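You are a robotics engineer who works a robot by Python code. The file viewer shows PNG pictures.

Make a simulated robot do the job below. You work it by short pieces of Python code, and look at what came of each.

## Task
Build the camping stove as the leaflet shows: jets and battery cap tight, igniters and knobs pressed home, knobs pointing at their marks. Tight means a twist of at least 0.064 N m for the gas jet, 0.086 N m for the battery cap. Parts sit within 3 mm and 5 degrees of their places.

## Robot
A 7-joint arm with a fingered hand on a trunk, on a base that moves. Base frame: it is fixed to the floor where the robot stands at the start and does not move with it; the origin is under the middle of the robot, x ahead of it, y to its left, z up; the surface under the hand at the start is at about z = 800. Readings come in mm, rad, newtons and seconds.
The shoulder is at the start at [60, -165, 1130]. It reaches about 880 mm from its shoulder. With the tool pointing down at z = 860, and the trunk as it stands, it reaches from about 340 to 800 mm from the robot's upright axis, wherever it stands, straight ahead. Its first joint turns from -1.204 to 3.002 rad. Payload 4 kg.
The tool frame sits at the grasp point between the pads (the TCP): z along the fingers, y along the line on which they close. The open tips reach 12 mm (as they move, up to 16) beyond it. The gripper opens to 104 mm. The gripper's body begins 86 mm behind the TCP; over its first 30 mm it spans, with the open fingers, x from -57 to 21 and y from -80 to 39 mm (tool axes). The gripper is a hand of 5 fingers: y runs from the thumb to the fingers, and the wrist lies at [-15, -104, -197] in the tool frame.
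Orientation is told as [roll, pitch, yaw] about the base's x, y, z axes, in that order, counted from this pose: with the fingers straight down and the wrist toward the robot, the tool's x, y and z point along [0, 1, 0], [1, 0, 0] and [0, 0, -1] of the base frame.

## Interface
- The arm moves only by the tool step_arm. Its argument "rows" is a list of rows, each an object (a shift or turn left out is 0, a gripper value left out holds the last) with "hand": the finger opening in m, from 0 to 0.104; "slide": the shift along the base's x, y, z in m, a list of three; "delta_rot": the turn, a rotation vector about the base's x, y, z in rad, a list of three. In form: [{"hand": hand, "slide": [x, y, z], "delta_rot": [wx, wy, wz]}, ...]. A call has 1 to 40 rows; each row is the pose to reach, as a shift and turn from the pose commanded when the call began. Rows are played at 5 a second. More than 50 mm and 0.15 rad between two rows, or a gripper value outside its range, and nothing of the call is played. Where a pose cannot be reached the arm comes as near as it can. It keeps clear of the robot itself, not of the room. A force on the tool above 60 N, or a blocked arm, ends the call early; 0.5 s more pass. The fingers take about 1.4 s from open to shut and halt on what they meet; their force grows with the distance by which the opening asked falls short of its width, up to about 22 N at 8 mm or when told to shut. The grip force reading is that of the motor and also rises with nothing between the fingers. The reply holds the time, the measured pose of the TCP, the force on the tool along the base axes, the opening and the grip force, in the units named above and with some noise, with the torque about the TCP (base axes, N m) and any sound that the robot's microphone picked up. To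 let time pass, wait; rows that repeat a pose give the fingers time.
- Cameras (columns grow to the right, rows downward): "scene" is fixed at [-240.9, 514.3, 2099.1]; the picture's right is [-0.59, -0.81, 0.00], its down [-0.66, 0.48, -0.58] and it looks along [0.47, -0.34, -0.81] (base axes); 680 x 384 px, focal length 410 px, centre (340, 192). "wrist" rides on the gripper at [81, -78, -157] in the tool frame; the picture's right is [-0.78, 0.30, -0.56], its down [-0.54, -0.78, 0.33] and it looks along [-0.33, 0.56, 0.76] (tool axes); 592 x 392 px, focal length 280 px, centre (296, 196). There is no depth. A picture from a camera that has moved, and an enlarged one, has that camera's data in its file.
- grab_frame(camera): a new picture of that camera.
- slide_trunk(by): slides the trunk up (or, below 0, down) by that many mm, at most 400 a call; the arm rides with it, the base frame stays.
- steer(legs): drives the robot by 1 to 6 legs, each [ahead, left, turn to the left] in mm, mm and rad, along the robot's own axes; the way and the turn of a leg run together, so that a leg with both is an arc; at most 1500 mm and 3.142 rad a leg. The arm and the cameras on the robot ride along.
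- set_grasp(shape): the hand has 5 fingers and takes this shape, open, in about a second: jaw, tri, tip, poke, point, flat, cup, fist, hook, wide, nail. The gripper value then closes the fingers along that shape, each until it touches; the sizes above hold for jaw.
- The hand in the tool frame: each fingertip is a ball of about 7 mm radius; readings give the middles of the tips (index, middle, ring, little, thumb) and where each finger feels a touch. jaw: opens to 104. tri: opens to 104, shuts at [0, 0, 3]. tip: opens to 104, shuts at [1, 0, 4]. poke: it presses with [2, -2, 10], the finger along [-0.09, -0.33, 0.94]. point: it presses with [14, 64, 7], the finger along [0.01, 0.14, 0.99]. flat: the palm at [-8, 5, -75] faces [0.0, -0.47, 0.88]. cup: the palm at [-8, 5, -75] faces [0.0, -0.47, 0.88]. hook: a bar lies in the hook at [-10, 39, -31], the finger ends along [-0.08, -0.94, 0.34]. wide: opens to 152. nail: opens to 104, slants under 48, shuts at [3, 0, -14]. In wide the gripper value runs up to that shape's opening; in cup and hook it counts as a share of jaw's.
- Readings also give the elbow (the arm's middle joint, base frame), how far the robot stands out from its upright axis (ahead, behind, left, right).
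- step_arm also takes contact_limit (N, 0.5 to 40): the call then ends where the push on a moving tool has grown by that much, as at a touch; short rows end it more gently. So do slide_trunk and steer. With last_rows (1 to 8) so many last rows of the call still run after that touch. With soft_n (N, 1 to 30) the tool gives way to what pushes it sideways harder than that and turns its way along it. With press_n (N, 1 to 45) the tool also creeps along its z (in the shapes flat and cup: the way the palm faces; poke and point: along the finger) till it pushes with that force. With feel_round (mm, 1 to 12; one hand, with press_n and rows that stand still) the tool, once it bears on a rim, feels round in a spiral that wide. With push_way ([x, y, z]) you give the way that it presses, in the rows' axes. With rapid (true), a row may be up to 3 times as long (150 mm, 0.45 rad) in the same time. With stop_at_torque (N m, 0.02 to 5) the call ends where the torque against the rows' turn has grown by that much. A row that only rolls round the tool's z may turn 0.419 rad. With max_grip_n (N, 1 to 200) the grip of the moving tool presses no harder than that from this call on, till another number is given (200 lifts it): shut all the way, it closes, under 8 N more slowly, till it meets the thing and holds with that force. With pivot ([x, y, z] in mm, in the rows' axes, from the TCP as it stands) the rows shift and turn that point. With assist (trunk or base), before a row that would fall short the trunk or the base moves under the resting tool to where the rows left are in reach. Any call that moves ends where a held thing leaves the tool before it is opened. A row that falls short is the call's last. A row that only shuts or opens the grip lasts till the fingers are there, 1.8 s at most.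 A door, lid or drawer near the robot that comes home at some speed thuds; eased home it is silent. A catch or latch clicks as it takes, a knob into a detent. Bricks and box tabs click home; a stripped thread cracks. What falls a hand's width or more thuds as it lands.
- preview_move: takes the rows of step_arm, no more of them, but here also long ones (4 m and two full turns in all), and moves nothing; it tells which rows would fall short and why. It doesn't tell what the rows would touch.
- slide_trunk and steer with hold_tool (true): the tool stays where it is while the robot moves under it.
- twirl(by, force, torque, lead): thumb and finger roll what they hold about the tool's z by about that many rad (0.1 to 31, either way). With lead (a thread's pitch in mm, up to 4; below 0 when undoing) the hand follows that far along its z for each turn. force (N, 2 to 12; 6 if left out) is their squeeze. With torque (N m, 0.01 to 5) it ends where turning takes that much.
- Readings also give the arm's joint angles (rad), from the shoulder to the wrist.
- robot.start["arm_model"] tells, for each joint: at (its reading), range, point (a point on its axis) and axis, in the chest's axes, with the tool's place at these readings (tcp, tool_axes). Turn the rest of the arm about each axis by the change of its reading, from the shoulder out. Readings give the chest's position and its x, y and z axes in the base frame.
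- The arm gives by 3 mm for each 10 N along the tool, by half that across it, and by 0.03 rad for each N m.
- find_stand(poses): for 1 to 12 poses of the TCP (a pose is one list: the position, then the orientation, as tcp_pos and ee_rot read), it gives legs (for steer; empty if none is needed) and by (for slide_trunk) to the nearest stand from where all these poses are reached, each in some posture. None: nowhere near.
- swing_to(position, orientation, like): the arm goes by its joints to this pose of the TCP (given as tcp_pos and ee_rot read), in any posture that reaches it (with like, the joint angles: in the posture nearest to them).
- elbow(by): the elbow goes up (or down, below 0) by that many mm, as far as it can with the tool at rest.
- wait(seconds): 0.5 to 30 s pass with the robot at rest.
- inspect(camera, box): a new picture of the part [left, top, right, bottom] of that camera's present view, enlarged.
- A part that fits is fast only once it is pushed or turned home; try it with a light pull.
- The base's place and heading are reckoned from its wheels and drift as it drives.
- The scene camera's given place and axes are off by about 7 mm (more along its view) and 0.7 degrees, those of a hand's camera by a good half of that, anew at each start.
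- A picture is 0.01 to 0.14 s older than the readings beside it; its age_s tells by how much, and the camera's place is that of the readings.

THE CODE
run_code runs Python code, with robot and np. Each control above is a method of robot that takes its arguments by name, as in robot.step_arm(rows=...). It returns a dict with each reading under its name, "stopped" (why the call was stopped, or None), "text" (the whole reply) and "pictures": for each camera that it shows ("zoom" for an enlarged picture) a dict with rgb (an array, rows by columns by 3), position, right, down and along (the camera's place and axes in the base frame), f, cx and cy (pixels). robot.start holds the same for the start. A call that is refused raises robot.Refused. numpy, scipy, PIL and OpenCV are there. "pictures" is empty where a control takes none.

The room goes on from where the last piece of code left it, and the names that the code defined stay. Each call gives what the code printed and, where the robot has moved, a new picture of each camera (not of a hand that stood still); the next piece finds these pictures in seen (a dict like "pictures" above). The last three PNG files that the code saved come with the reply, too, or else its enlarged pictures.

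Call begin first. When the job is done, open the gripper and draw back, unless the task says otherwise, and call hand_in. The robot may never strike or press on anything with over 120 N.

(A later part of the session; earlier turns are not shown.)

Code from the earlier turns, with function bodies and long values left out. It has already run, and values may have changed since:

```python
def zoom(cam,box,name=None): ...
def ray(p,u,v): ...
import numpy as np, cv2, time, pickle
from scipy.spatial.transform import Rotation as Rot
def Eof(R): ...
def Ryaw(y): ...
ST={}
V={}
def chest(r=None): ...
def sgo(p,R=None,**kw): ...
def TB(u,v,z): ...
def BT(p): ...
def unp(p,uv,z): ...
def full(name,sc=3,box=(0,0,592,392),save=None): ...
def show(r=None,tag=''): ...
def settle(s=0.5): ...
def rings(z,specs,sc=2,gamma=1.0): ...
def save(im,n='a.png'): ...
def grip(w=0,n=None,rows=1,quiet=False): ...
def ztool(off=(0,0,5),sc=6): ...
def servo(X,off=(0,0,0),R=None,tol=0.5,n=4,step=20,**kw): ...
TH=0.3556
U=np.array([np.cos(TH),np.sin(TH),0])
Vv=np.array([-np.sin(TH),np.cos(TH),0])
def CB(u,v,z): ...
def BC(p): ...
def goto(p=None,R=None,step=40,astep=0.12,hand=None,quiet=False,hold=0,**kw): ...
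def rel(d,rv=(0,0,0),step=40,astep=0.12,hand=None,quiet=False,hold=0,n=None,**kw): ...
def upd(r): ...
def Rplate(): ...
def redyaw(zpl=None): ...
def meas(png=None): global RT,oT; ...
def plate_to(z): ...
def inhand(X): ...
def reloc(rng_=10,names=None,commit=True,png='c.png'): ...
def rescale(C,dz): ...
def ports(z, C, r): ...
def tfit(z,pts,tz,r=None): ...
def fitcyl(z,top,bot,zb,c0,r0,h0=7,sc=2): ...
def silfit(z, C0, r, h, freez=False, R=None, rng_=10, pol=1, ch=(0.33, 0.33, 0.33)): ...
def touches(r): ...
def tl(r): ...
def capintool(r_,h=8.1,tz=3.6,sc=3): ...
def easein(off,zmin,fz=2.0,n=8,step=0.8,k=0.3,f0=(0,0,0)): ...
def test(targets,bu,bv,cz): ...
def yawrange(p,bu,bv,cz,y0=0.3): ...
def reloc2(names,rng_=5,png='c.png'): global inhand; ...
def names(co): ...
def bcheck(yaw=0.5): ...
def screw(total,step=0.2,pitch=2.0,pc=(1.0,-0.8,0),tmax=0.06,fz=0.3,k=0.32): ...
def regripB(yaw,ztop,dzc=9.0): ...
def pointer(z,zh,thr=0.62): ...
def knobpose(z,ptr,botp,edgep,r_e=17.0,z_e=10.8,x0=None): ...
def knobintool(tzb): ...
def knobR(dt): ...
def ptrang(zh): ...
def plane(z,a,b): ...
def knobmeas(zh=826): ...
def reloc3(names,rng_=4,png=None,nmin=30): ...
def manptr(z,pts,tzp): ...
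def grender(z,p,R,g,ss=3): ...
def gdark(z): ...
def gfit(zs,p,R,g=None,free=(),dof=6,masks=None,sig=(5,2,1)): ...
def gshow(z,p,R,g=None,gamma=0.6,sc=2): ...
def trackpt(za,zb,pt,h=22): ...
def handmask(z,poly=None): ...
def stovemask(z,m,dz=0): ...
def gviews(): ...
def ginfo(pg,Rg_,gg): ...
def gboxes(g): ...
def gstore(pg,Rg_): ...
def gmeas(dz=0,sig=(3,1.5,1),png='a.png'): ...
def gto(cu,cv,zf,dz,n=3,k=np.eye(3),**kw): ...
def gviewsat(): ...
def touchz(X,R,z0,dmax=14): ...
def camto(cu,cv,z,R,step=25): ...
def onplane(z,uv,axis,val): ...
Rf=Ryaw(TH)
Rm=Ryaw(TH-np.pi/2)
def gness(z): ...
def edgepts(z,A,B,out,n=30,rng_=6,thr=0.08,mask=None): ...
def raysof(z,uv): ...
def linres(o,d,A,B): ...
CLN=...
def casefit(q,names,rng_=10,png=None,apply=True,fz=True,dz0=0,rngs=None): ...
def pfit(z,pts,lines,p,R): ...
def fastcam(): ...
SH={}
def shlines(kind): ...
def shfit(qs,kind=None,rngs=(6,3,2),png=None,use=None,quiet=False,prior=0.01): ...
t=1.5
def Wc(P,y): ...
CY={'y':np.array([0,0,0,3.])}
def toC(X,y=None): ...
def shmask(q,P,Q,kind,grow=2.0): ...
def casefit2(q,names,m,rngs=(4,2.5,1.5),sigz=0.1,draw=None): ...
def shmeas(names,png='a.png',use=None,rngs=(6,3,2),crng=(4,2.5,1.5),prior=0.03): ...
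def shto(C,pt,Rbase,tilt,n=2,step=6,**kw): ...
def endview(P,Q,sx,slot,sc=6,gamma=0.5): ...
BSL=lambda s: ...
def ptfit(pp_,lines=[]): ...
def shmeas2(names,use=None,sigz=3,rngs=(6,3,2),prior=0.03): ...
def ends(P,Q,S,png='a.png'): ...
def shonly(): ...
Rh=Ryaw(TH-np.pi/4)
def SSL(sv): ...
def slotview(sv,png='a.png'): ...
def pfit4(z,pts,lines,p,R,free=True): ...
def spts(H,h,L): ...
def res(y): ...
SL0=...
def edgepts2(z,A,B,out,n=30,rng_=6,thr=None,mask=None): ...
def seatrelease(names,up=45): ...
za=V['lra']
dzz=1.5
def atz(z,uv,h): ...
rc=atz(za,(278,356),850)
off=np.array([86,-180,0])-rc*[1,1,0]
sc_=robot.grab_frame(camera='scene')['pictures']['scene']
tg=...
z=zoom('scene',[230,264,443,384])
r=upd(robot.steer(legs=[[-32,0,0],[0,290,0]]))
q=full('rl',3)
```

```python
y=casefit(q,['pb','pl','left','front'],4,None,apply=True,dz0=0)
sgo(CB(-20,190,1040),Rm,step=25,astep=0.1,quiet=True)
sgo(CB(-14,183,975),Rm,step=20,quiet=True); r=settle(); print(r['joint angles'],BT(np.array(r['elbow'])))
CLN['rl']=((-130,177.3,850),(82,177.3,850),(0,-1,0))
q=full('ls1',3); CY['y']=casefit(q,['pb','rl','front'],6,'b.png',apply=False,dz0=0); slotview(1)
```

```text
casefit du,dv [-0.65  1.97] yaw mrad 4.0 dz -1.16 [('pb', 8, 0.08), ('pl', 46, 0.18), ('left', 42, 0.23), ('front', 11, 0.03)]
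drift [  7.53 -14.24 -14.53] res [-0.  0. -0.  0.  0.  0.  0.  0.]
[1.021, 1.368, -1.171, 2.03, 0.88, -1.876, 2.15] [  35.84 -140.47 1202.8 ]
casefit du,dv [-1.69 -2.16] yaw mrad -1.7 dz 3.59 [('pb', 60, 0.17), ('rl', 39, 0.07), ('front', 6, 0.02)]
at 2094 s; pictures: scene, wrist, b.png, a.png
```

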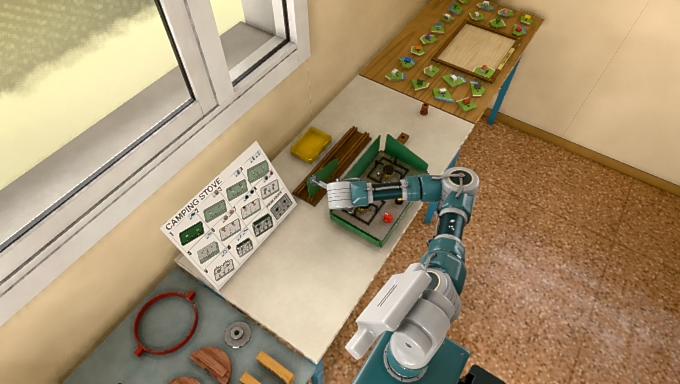

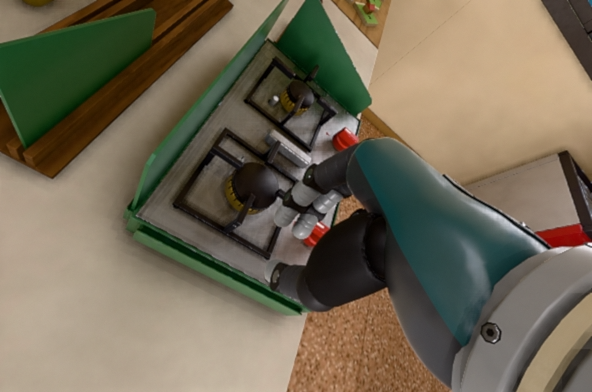

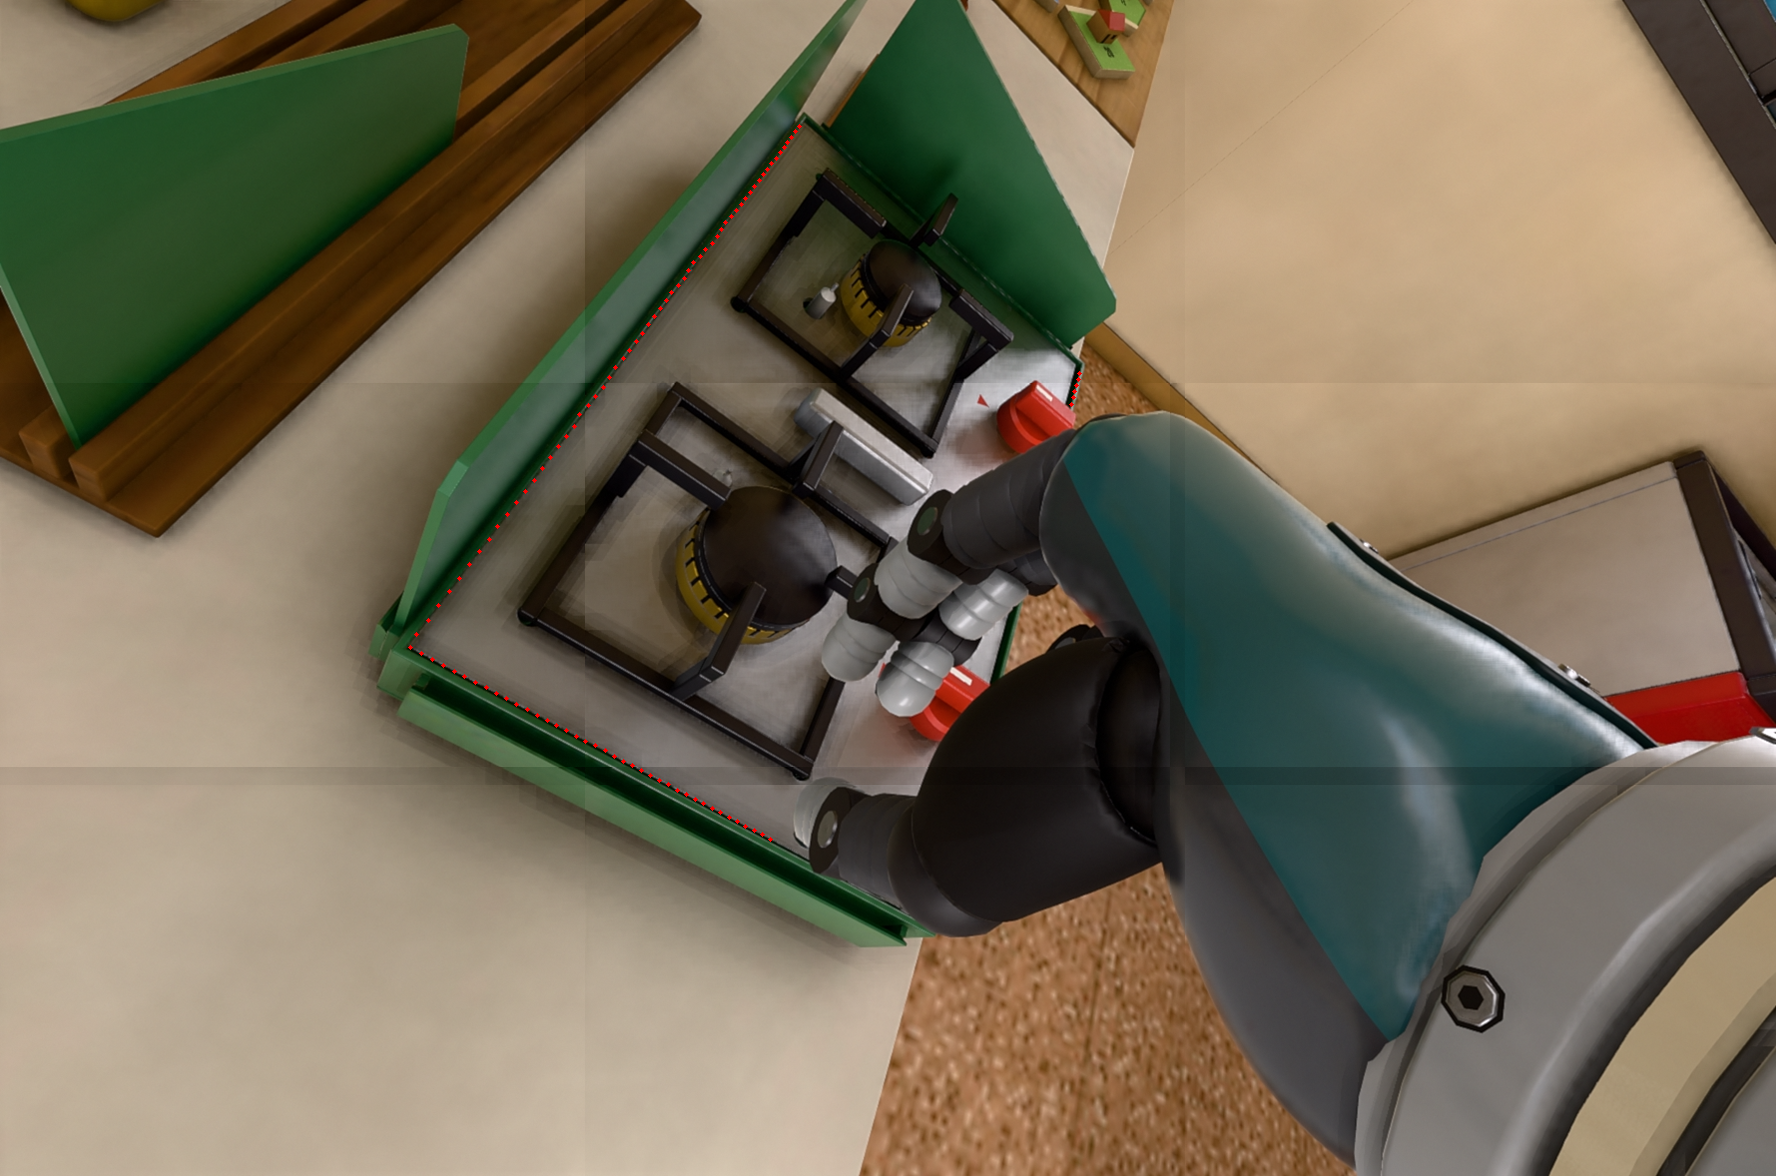

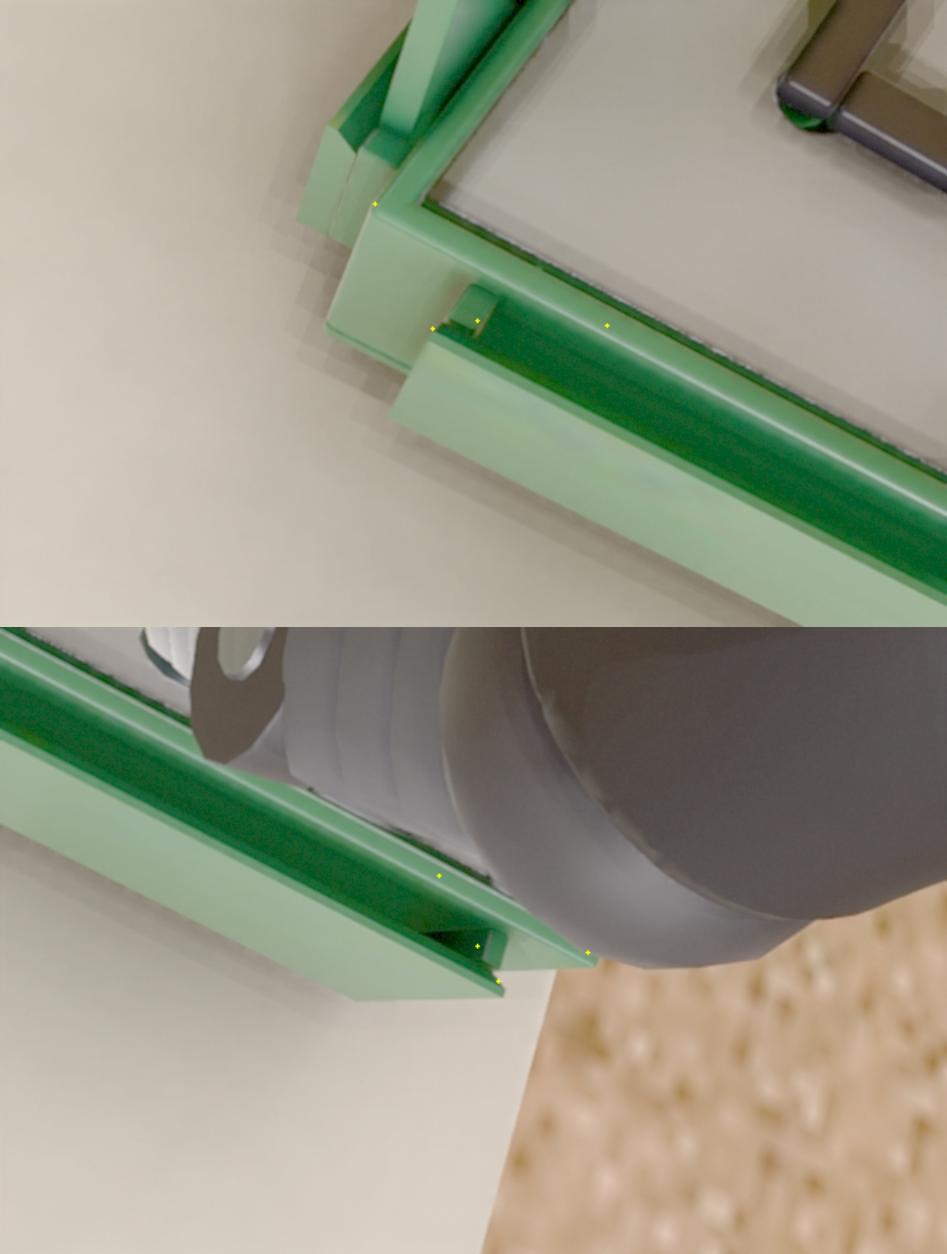

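```python
za,zb=V['sv+1'],V['sv-1']
y=ptfit([(za,(433/1.6,338/1.6),(75.4,187.6,848.6)),(zb,(504/1.6,368/1.6),(-123.4,187.6,848.6)),(za,(376/1.6,210/1.6),(86,180,850)),(zb,(597/1.6,338/1.6),(-134,180,850))]); CY['y']=y
def onplaneC(z,uv,axis,val):
    o,d=ray(z,*uv); a=toC(o); b=toC(o+d)-a; return a+b*(val-a[axis])/b[axis]
print(onplaneC(za,(390/1.6,417/1.6),1,187.6),onplaneC(zb,(356/1.6,373/1.6),1,187.6),onplaneC(zb,(356/1.6,373/1.6),0,-123.4))
sgo(CB(-20,190,1040),Rm,step=25,quiet=True)
sgo(TB(420,-150,1040),Rf,step=25,astep=0.1,quiet=True)
sgo(TB(535,-193,1000),Rf,step=25,quiet=True)
grip(30,8,quiet=True)
servo(TB(535,-193,955),(0,0,0),Rf,n=2,step=10,contact_limit=2); r=settle(); print(r['joint angles'])
q=full('s1a',3,save='a.png')
```

```text
ptfit [-2.58 -0.91 -0.63  1.97] [ 0.04  0.1  -0.02  0.15 -0.09 -0.04 -0.05 -0.09  0.01 -0.14  0.07  0.04]
[ 75.44 187.6  813.98] [-124.04  187.6   814.11] [-123.4   187.86  815.2 ]
servo 1 err [1.27 0.35 0.63] rot [ 1.67 -1.4  -3.04] mrad
[1.141, 1.112, -1.124, 0.942, 1.545, -0.873, -0.271]
at 2106 s; pictures: scene, wrist, a.png
```

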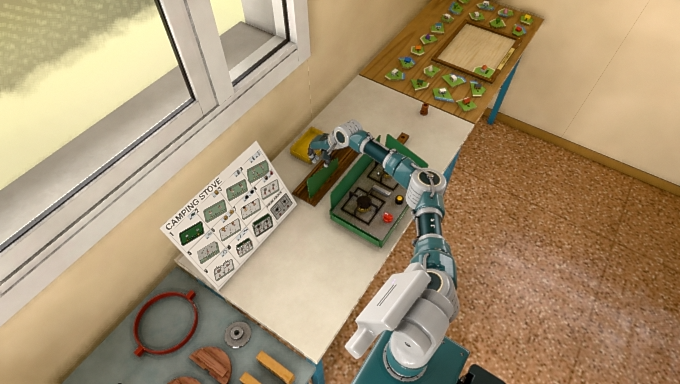

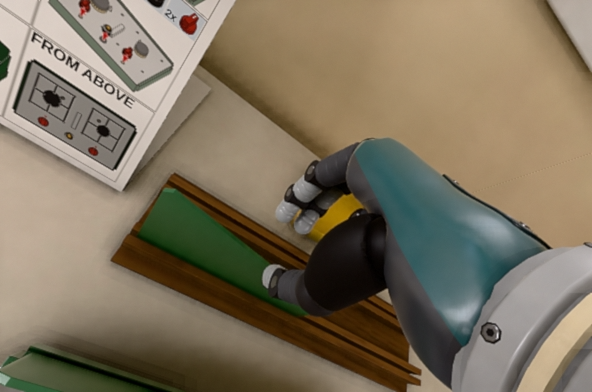

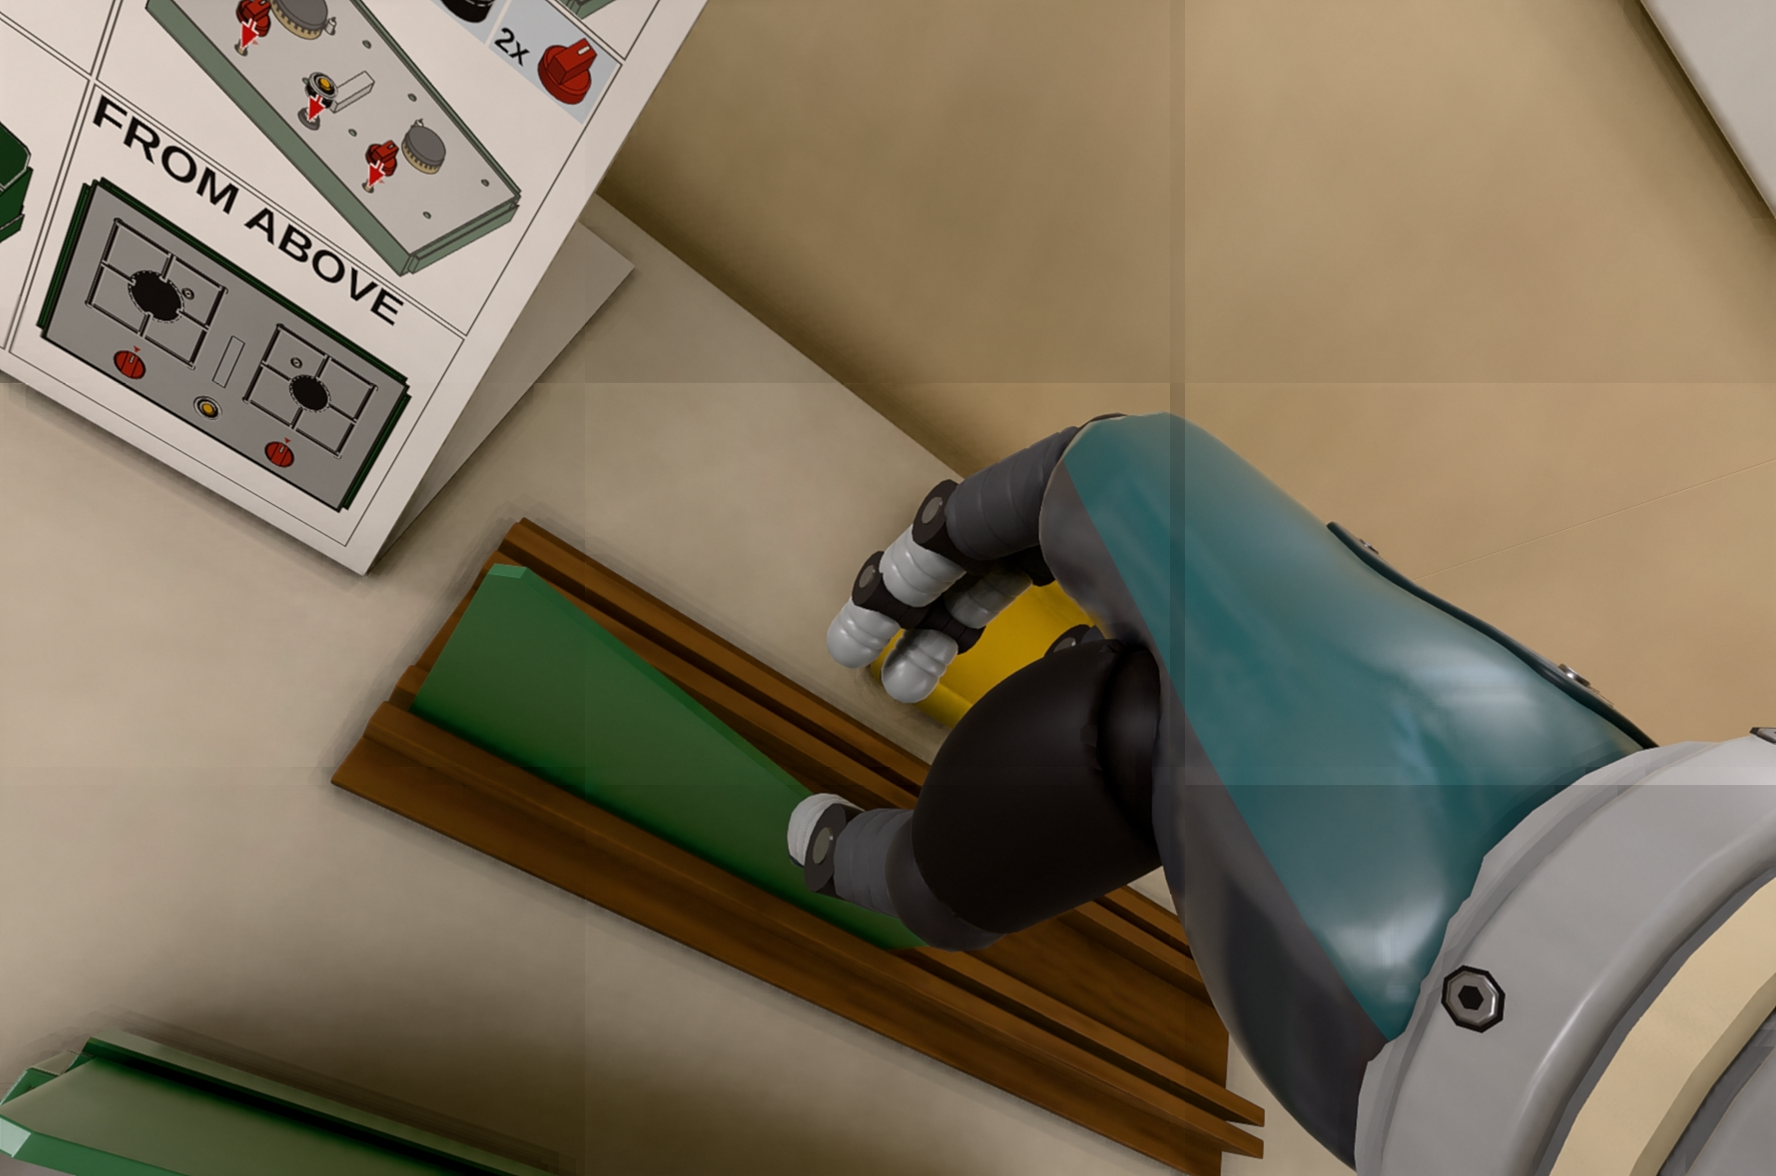

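```python
z=V['s1a']
pts=[((95,-t,-124),(486,576)),((89,-t,-130),(520,578)),((89,t,-130),(527,567)),((95,t,-124),(492,564))]
lines=[(((95,-t,0),(95,-t,-124)),[(411,708)]),(((-95,-t,0),(-95,-t,-70)),[(890,951),(925,946)]),(((89,t,-130),(-89,t,-75)),[(660,672),(812,790)])]
P,Q,e=pfit4(z,pts,lines,TB(530,-202,807),Rf); print(BT(P),np.degrees(Rot.from_matrix(Rf.T@Q).as_rotvec()),e)
G=P+Q@np.array([9,0,-88]); print('grip pt',BT(G),'tool',ST['R'].T@(G-ST['p']))
g=BT(G); assert abs(g[0]-533)<5 and abs(g[1]+193)<5 and abs(g[2]-895)<6
servo(TB(g[0]-1,g[1],932),(0,0,0),Rf,n=1,step=6,contact_limit=2)
servo(TB(g[0]-2,g[1],g[2]+3.5),(0,0,0),Rf,n=2,step=5,contact_limit=2)
r=grip(12,6,quiet=True); r=settle(); tl(r)
r=grip(0,6,quiet=True); r=settle(); tl(r)
r=grip(0,8,quiet=True); r=settle(); tl(r); print(r['torque'])
for i in range(3):
    rel((0,0,2.5),quiet=True); r=settle(); tl(r)
save(rings(ztool((0,0,0),3),[],2,0.7),'a.png')
```

```text
low top corr -2.481064565713986
[ 526.66 -202.36  805.53] [ 3.13 -0.    0.  ] [-0.2   0.27 -0.03  0.05 -0.19 -0.01  0.16 -0.2   0.03  0.23  0.29  0.15 -0.32 -0.17  0.2  -0.02  0.03]
grip pt [ 531.47 -193.36  893.4 ] tool [-0.4  -2.1  60.97]
servo 0 err [-0.77 -0.63 -0.57] rot [ 0.68  1.33 -3.94] mrad
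servo 1 err [ 0.2  -0.39 -0.27] rot [-0.09  0.02 -3.71] mrad
2113.2 897.2 [-0.17, 0.26, -0.13] 11.0 0.0 [] [[9.0, 12.9, 3.9], [-9.2, 12.7, 3.7], [-0.3, -14.1, 2.6]]
2114.6 897.2 [0.32, 0.1, 0.57] 0.0 6.1 [[8.3, 1.7, 4.9], [-9.4, 0.9, 3.8], [0.3, -1.8, 3.7]] [[8.6, 6.1, 5.3], [-8.5, 7.8, 4.0], [0.1, -6.5, 3.0]]
2115.6 897.1 [-0.02, 0.27, -0.07] 0.0 8.1 [[9.0, 1.1, 4.4], [-9.1, 1.6, 3.1], [0.3, -0.8, 2.8]] [[9.3, 6.1, 4.0], [-9.0, 7.5, 3.1], [0.1, -6.5, 3.0]]
[0.05, 0.0, -0.03]
2116.6 898.8 [0.26, -0.15, -1.06] 0.0 7.8 [[8.5, 1.3, 4.4], [-8.9, 1.9, 2.7], [-0.5, -0.9, 3.4]] [[9.3, 6.1, 4.0], [-9.0, 7.5, 3.1], [0.1, -6.5, 3.0]]
2117.6 902.3 [-0.01, 0.25, -1.23] 0.0 7.9 [[9.0, 0.9, 3.8], [-8.6, 2.3, 3.7], [0.5, -1.0, 2.3]] [[9.3, 6.1, 4.0], [-9.0, 7.5, 3.1], [0.1, -6.5, 3.0]]
2118.6 903.7 [0.47, 0.27, -1.1] 0.0 7.7 [[9.3, 0.9, 5.1], [-8.9, 2.5, 2.1], [0.4, -1.2, 2.5]] [[9.3, 6.1, 4.0], [-9.0, 7.5, 3.1], [0.1, -6.5, 3.0]]
at 2119 s; pictures: scene, wrist, a.png
```

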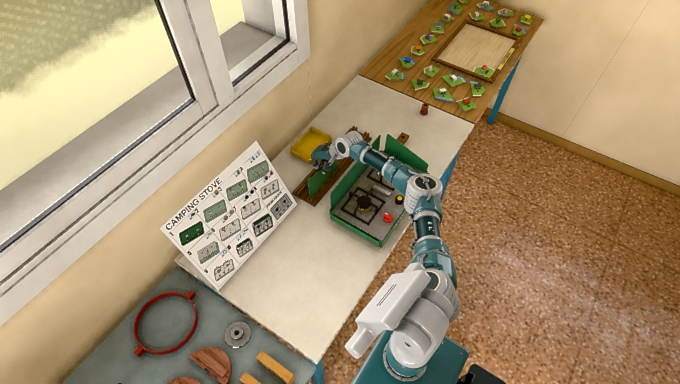

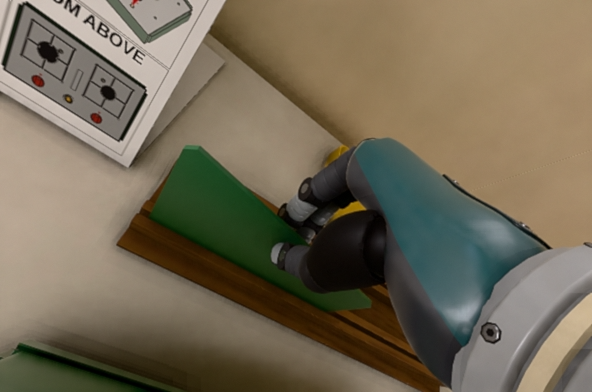

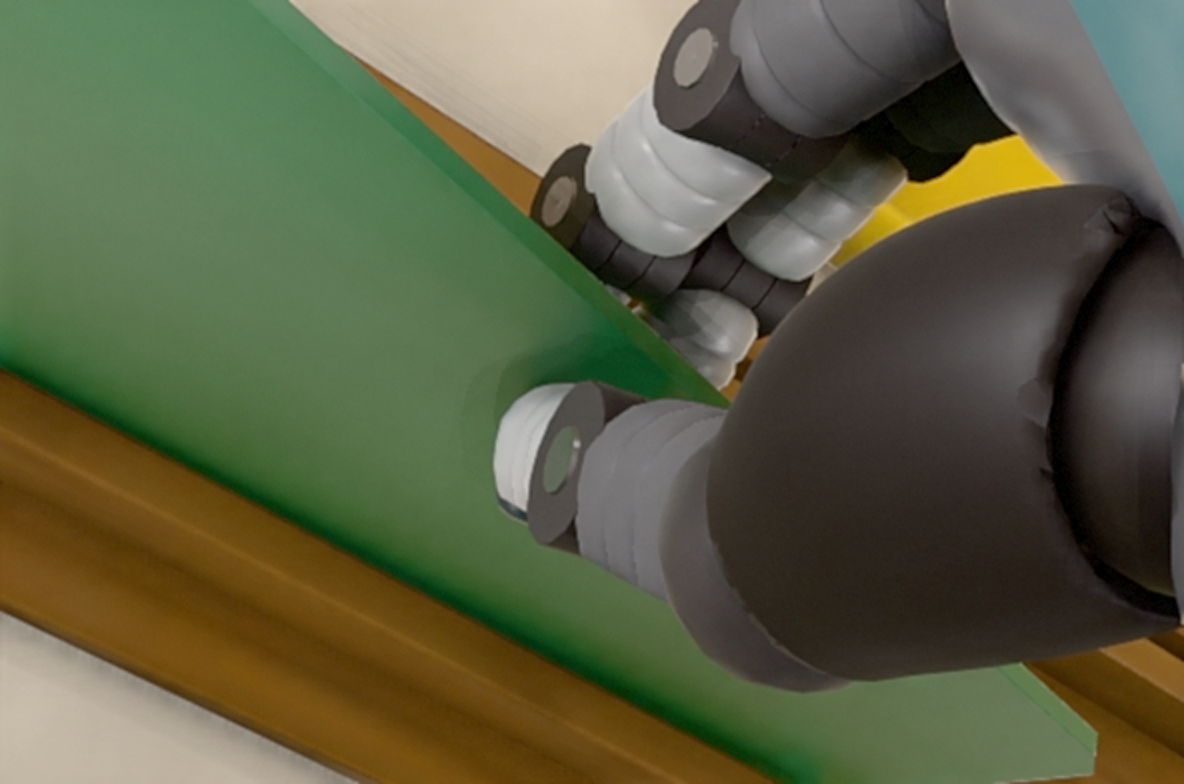

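```python
rel((0,0,30),step=5,quiet=True)
goto(TB(525,-193,1066),step=15,quiet=True); r=settle(); tl(r)
sgo(TB(380,-60,1066),Ryaw(TH-0.5),step=15,astep=0.07,quiet=True); r=settle(); tl(r)
SH.update(kind='S',o=np.array([-9.5,-3,89.]),R=Rot.from_rotvec(np.radians([2.5,0,-3])).as_matrix(),L=dict(SL0))
sgo(TB(325,-20,1040),Rm,step=14,astep=0.07,quiet=True); r=settle(); tl(r)
q=full('s1h',3,save='b.png'); shfit(q,rngs=(7,4,2),png='a.png')
```

```text
2123.0 1067.5 [-0.03, -0.13, -0.87] 0.0 8.3 [[9.1, 1.1, 3.8], [-9.1, 1.8, 3.8], [0.1, -1.3, 2.2]] [[9.3, 6.1, 4.0], [-9.0, 7.5, 3.1], [0.1, -6.5, 3.0]]
2126.8 1067.3 [-0.01, 0.42, -1.2] 0.0 7.8 [[8.7, 1.3, 4.1], [-9.7, 1.8, 3.2], [-0.1, -0.4, 2.9]] [[9.3, 6.1, 4.0], [-9.0, 7.5, 3.1], [0.1, -6.5, 3.0]]
2131.0 1039.5 [0.12, -0.03, -0.68] 0.0 8.6 [[9.0, 0.8, 3.4], [-9.4, 2.1, 3.0], [0.2, -0.7, 3.6]] [[9.3, 6.1, 4.0], [-9.0, 7.5, 3.1], [0.1, -6.5, 3.0]]
shield tool [-10.05  -2.65  88.98] deg [ 2.54 -0.9  -2.23] [('bot', 50, 0.03), ('endP', 50, 0.02), ('endM', 50, 0.02), ('top', 18, 0.06)]
at 2131 s; pictures: scene, wrist, b.png, a.png
```

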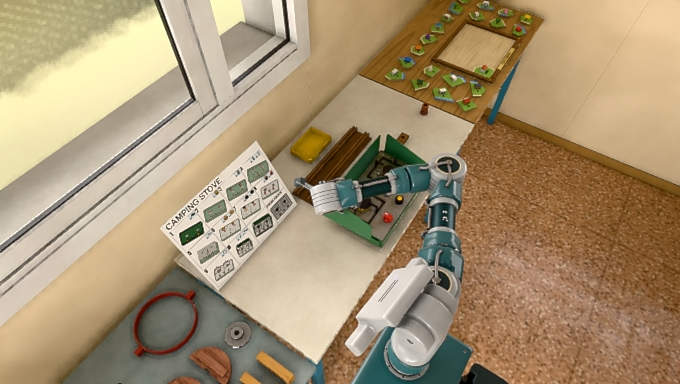

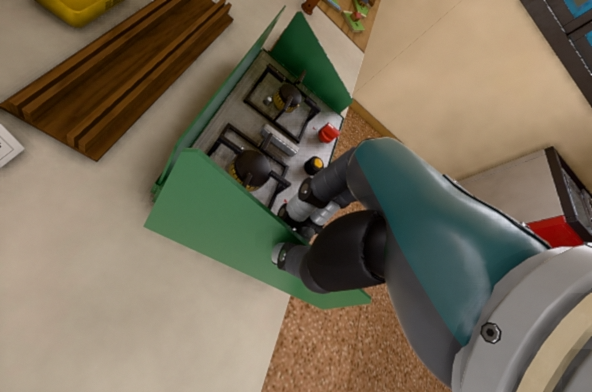

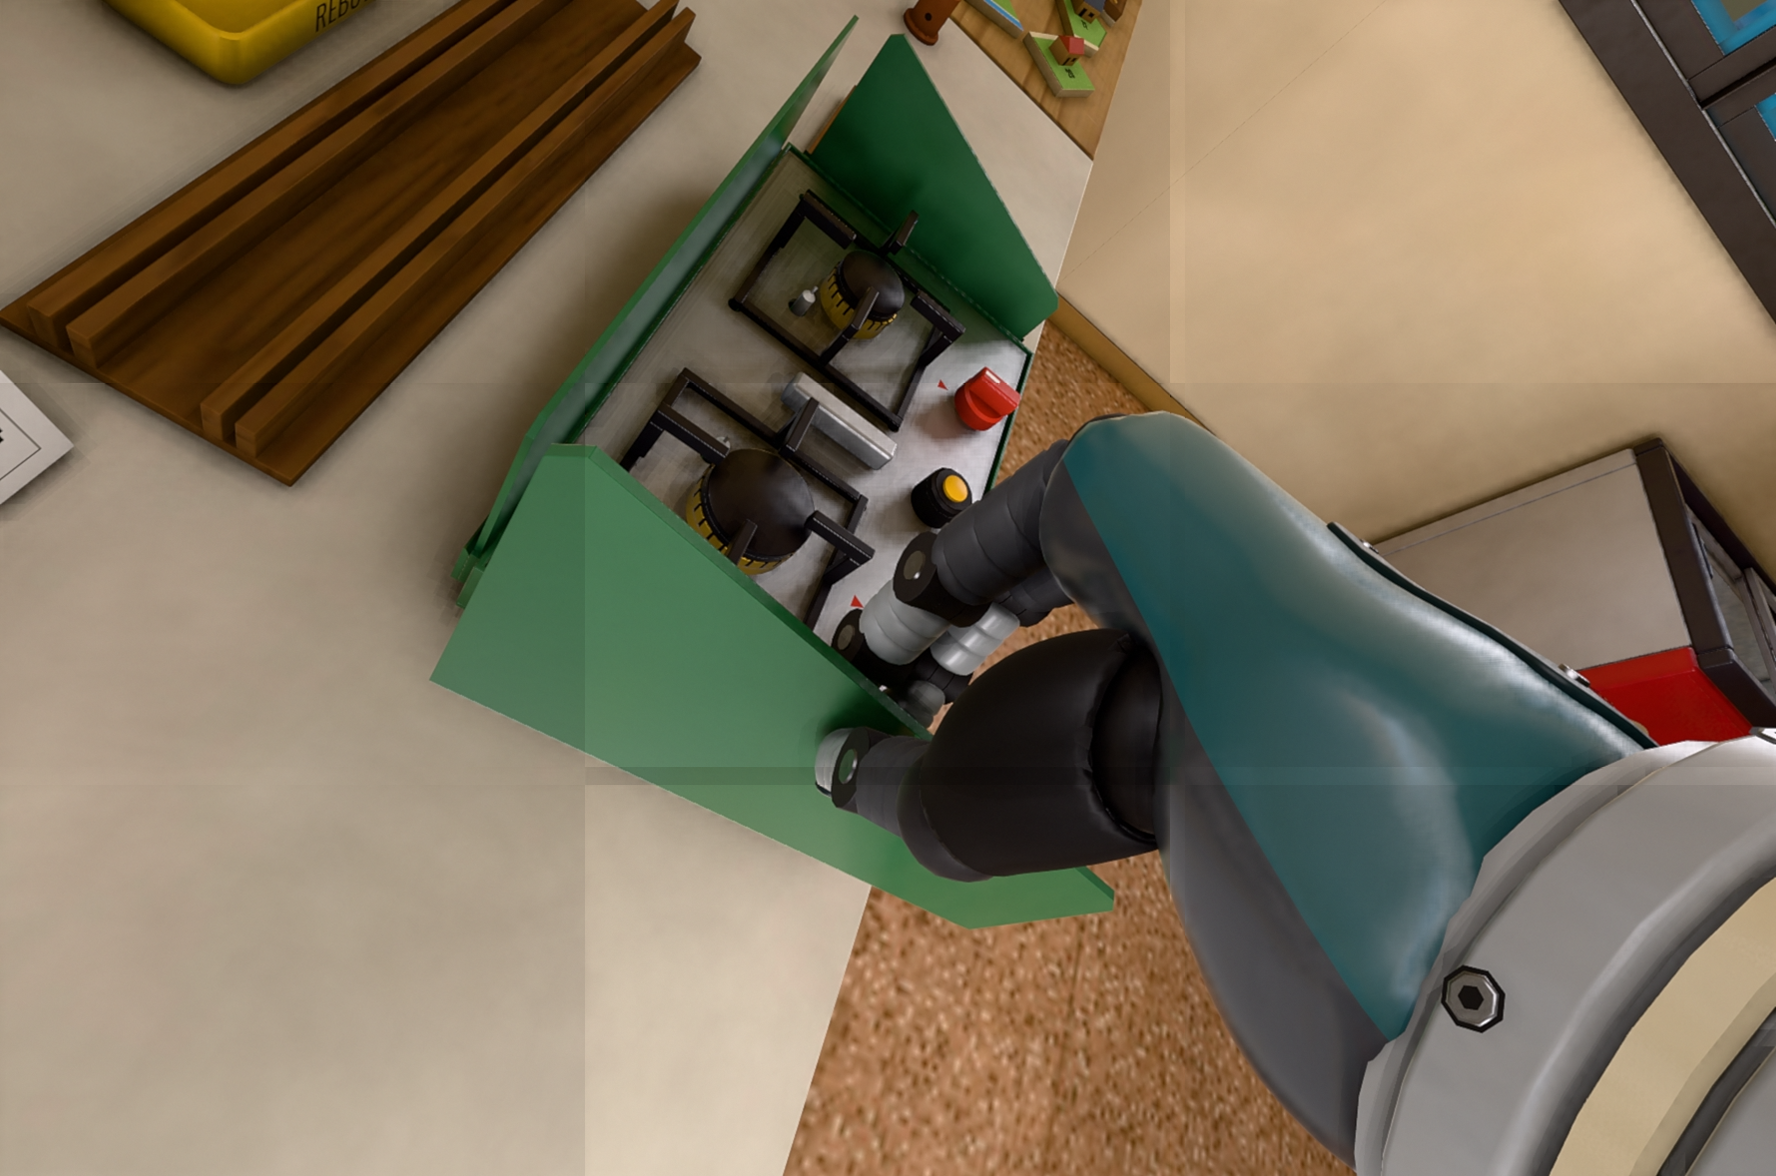

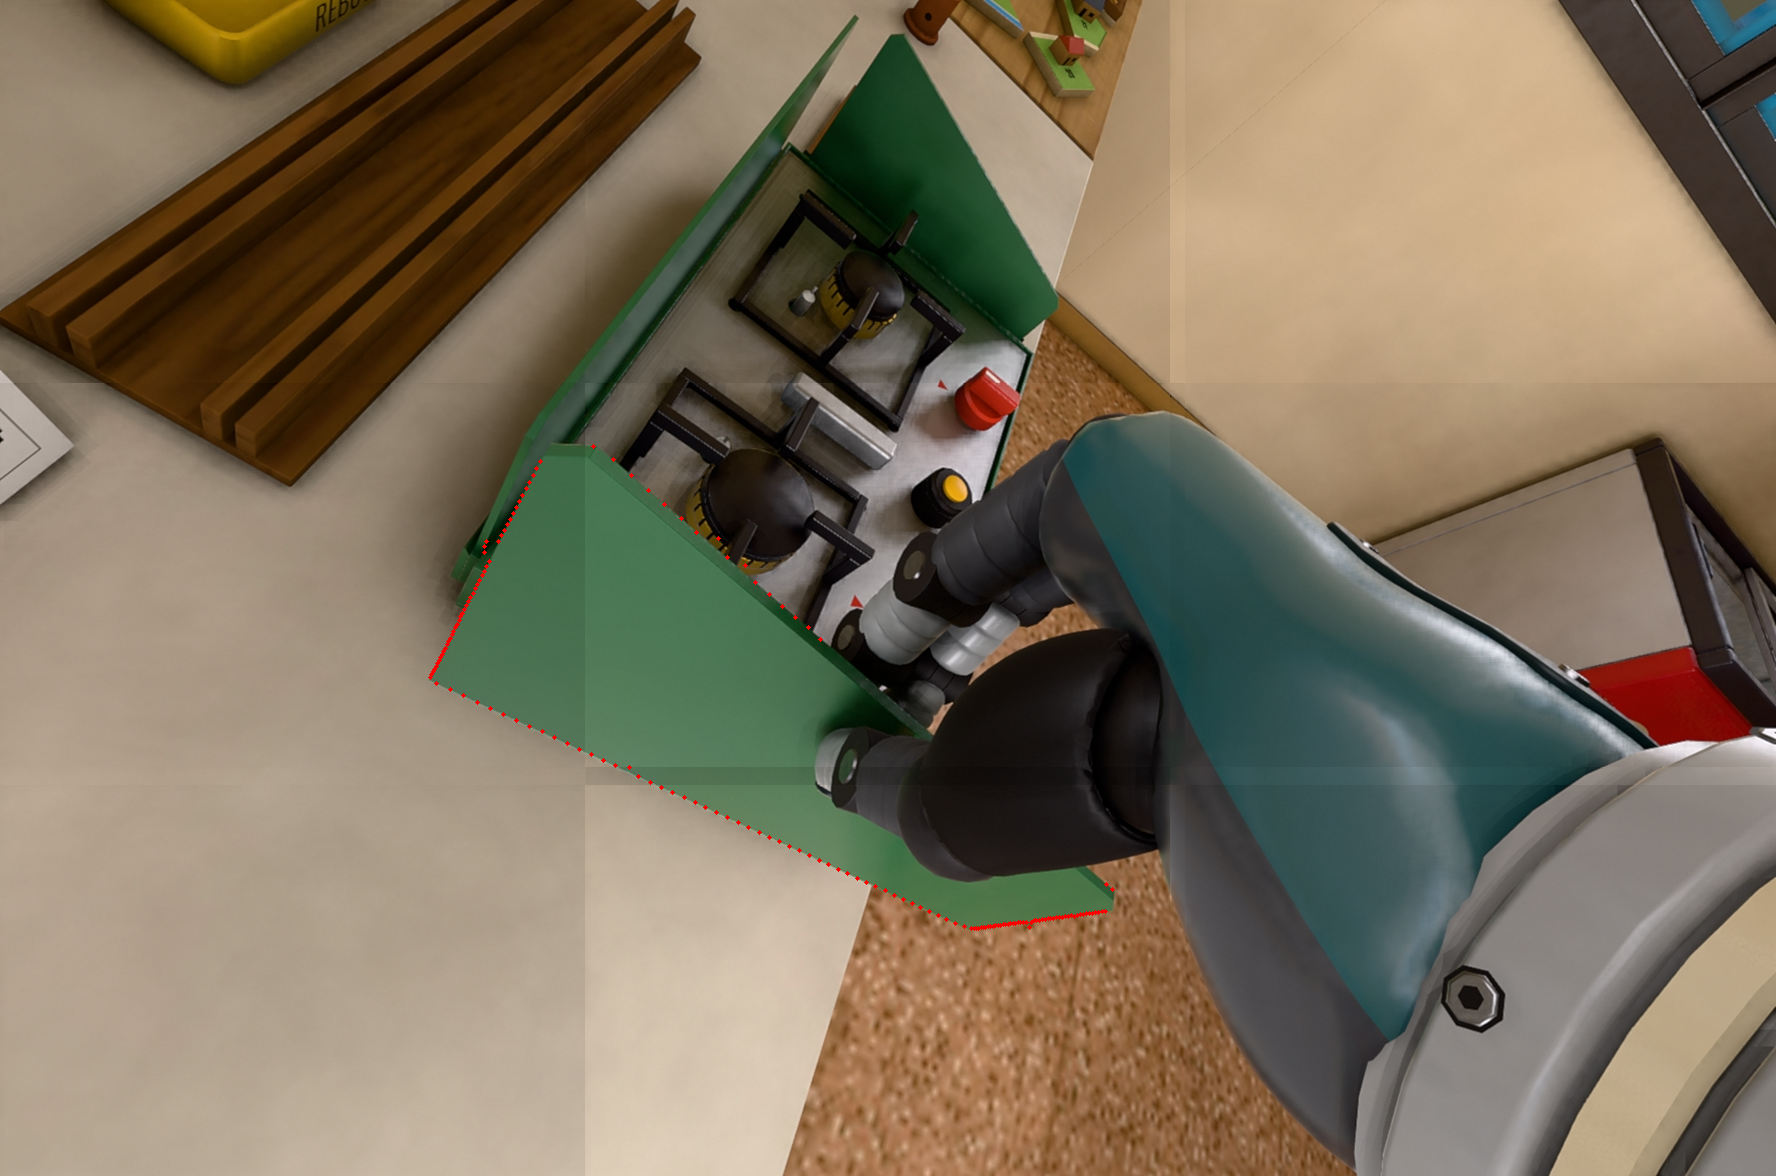

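```python
CLN.update({'lb':((-121,187.6,814.05),(73,187.6,814.05),(0,1,0)),'leb':((75.4,187.6,816),(75.4,187.6,847),(1,0,0)),'lef':((-123.7,187.6,816),(-123.7,187.6,847),(-1,0,0)),'cb':((86,180,802),(86,180,848),(1,0,0))})
LN=['lb','leb','lef','cb','pb']
shto((67,183.2,900),(95,0,0),Rm,-4,n=1,step=12,contact_limit=2)
shto((67,183.2,874),(95,0,0),Rm,-4,n=2,step=6,contact_limit=2)
r=settle(); tl(r); print(r['joint angles']); P,Q=shmeas(LN,crng=(5,3,2),rngs=(4,2.5,1.5))
```

```text
servo 0 err [0.23 2.52 1.02] rot [ 0.2  -4.66  4.97] mrad
servo 1 err [-1.11  0.6  -0.79] rot [-7.29  0.63  5.99] mrad
2138.5 967.6 [0.09, 0.08, -0.91] 0.0 7.7 [[9.3, 0.7, 4.0], [-9.1, 2.2, 2.9], [0.0, -1.1, 2.6]] [[9.3, 6.1, 4.0], [-9.0, 7.5, 3.1], [0.1, -6.5, 3.0]]
[1.269, 1.316, -1.532, 1.965, 0.902, -1.852, 2.244]
shield tool [-9.87 -3.1  88.6 ] deg [ 2.64 -0.86 -2.41] [('bot', 50, 0.15), ('endP', 50, 0.02), ('endM', 50, 0.02), ('top', 18, 0.06)]
  case y [-1.77 -0.84 -0.31  0.11] [('lb', 19, 0.04), ('leb', 22, 0.06), ('lef', 68, 0.07), ('cb', 46, 0.25), ('pb', 70, 0.24)]
  corners + [ 67.42 183.62 873.38]  - [-122.16  184.01  885.93]  top mid [-20.77 182.89 979.43]
at 2139 s; pictures: scene, wrist, a.png
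```

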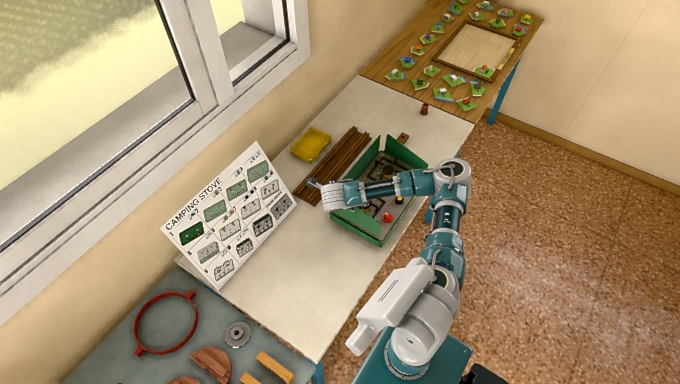

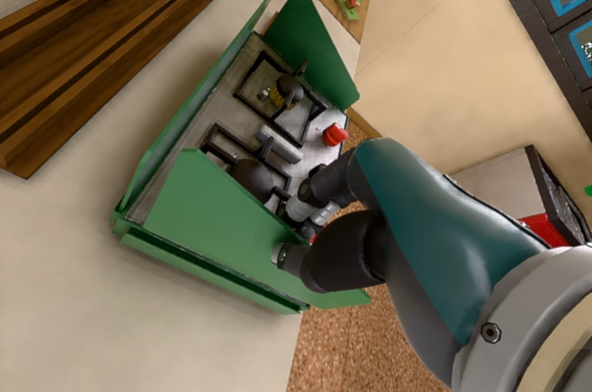

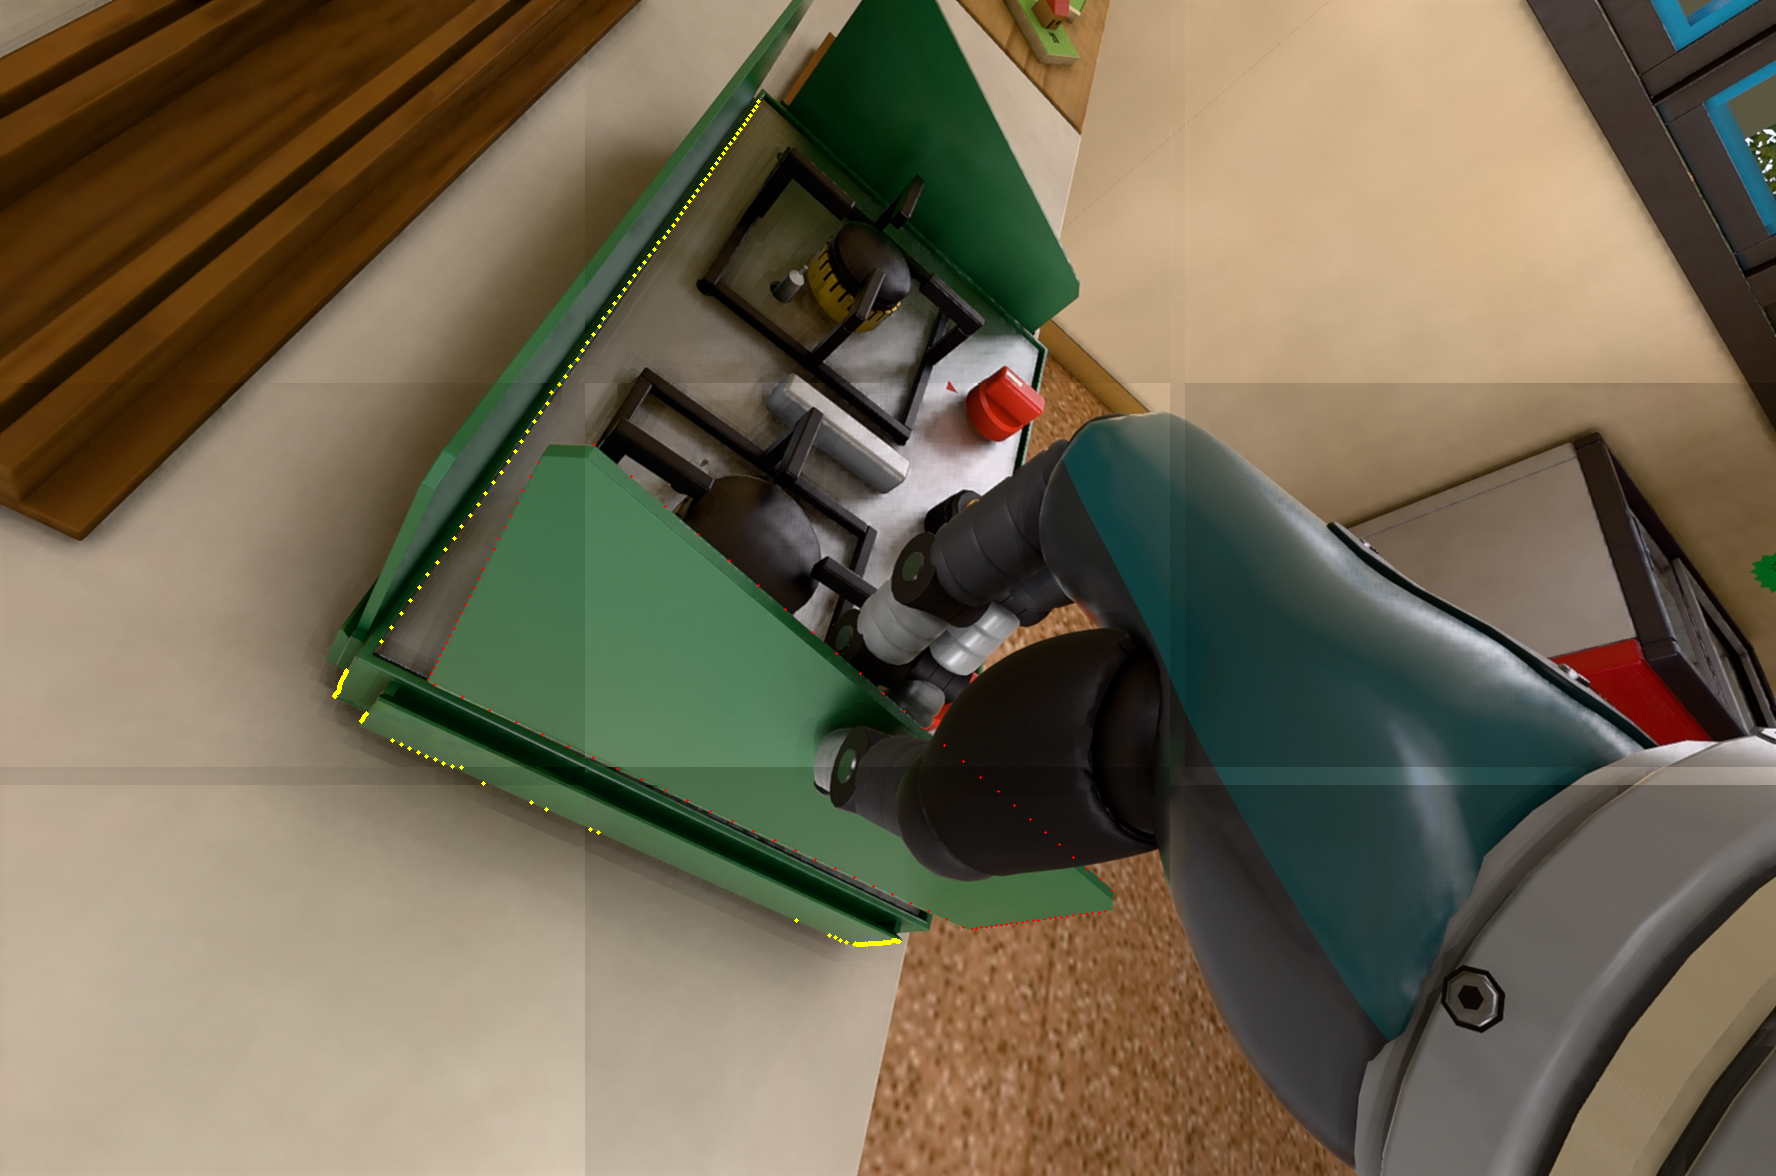

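```python
rel(-Vv*0.4+U*1.0+[0,0,-19],step=5,quiet=True,contact_limit=1.5); r=settle(); tl(r)
P,Q,a,b=shmeas2(LN,sigz=0.2,rngs=(3,2,1.5),prior=0.1); ends(P,Q,SSL(1))
```

```text
2140.2 946.2 [0.28, -0.03, -1.18] 0.0 7.6 [[9.0, 1.5, 4.2], [-8.9, 2.3, 3.2], [0.3, -0.1, 3.1]] [[9.3, 6.1, 4.0], [-9.0, 7.5, 3.1], [0.1, -6.5, 3.0]]
shield tool [-9.75 -3.34 89.96] deg [ 3.1 -0.8 -2.3] [('bot', 50, 0.04), ('endP', 50, 0.04), ('endM', 50, 0.08), ('top', 18, 0.13)]
  case y [-2.33 -1.12 -0.44  1.91] [('lb', 26, 0.04), ('leb', 21, 0.04), ('lef', 68, 0.03), ('cb', 44, 0.23), ('pb', 66, 0.21)]
  corners + [ 68.57 183.13 852.39]  - [-121.02  183.83  864.99]  top mid [-19.6  181.83 958.46]
at 2140 s; pictures: scene, wrist, a.png
```

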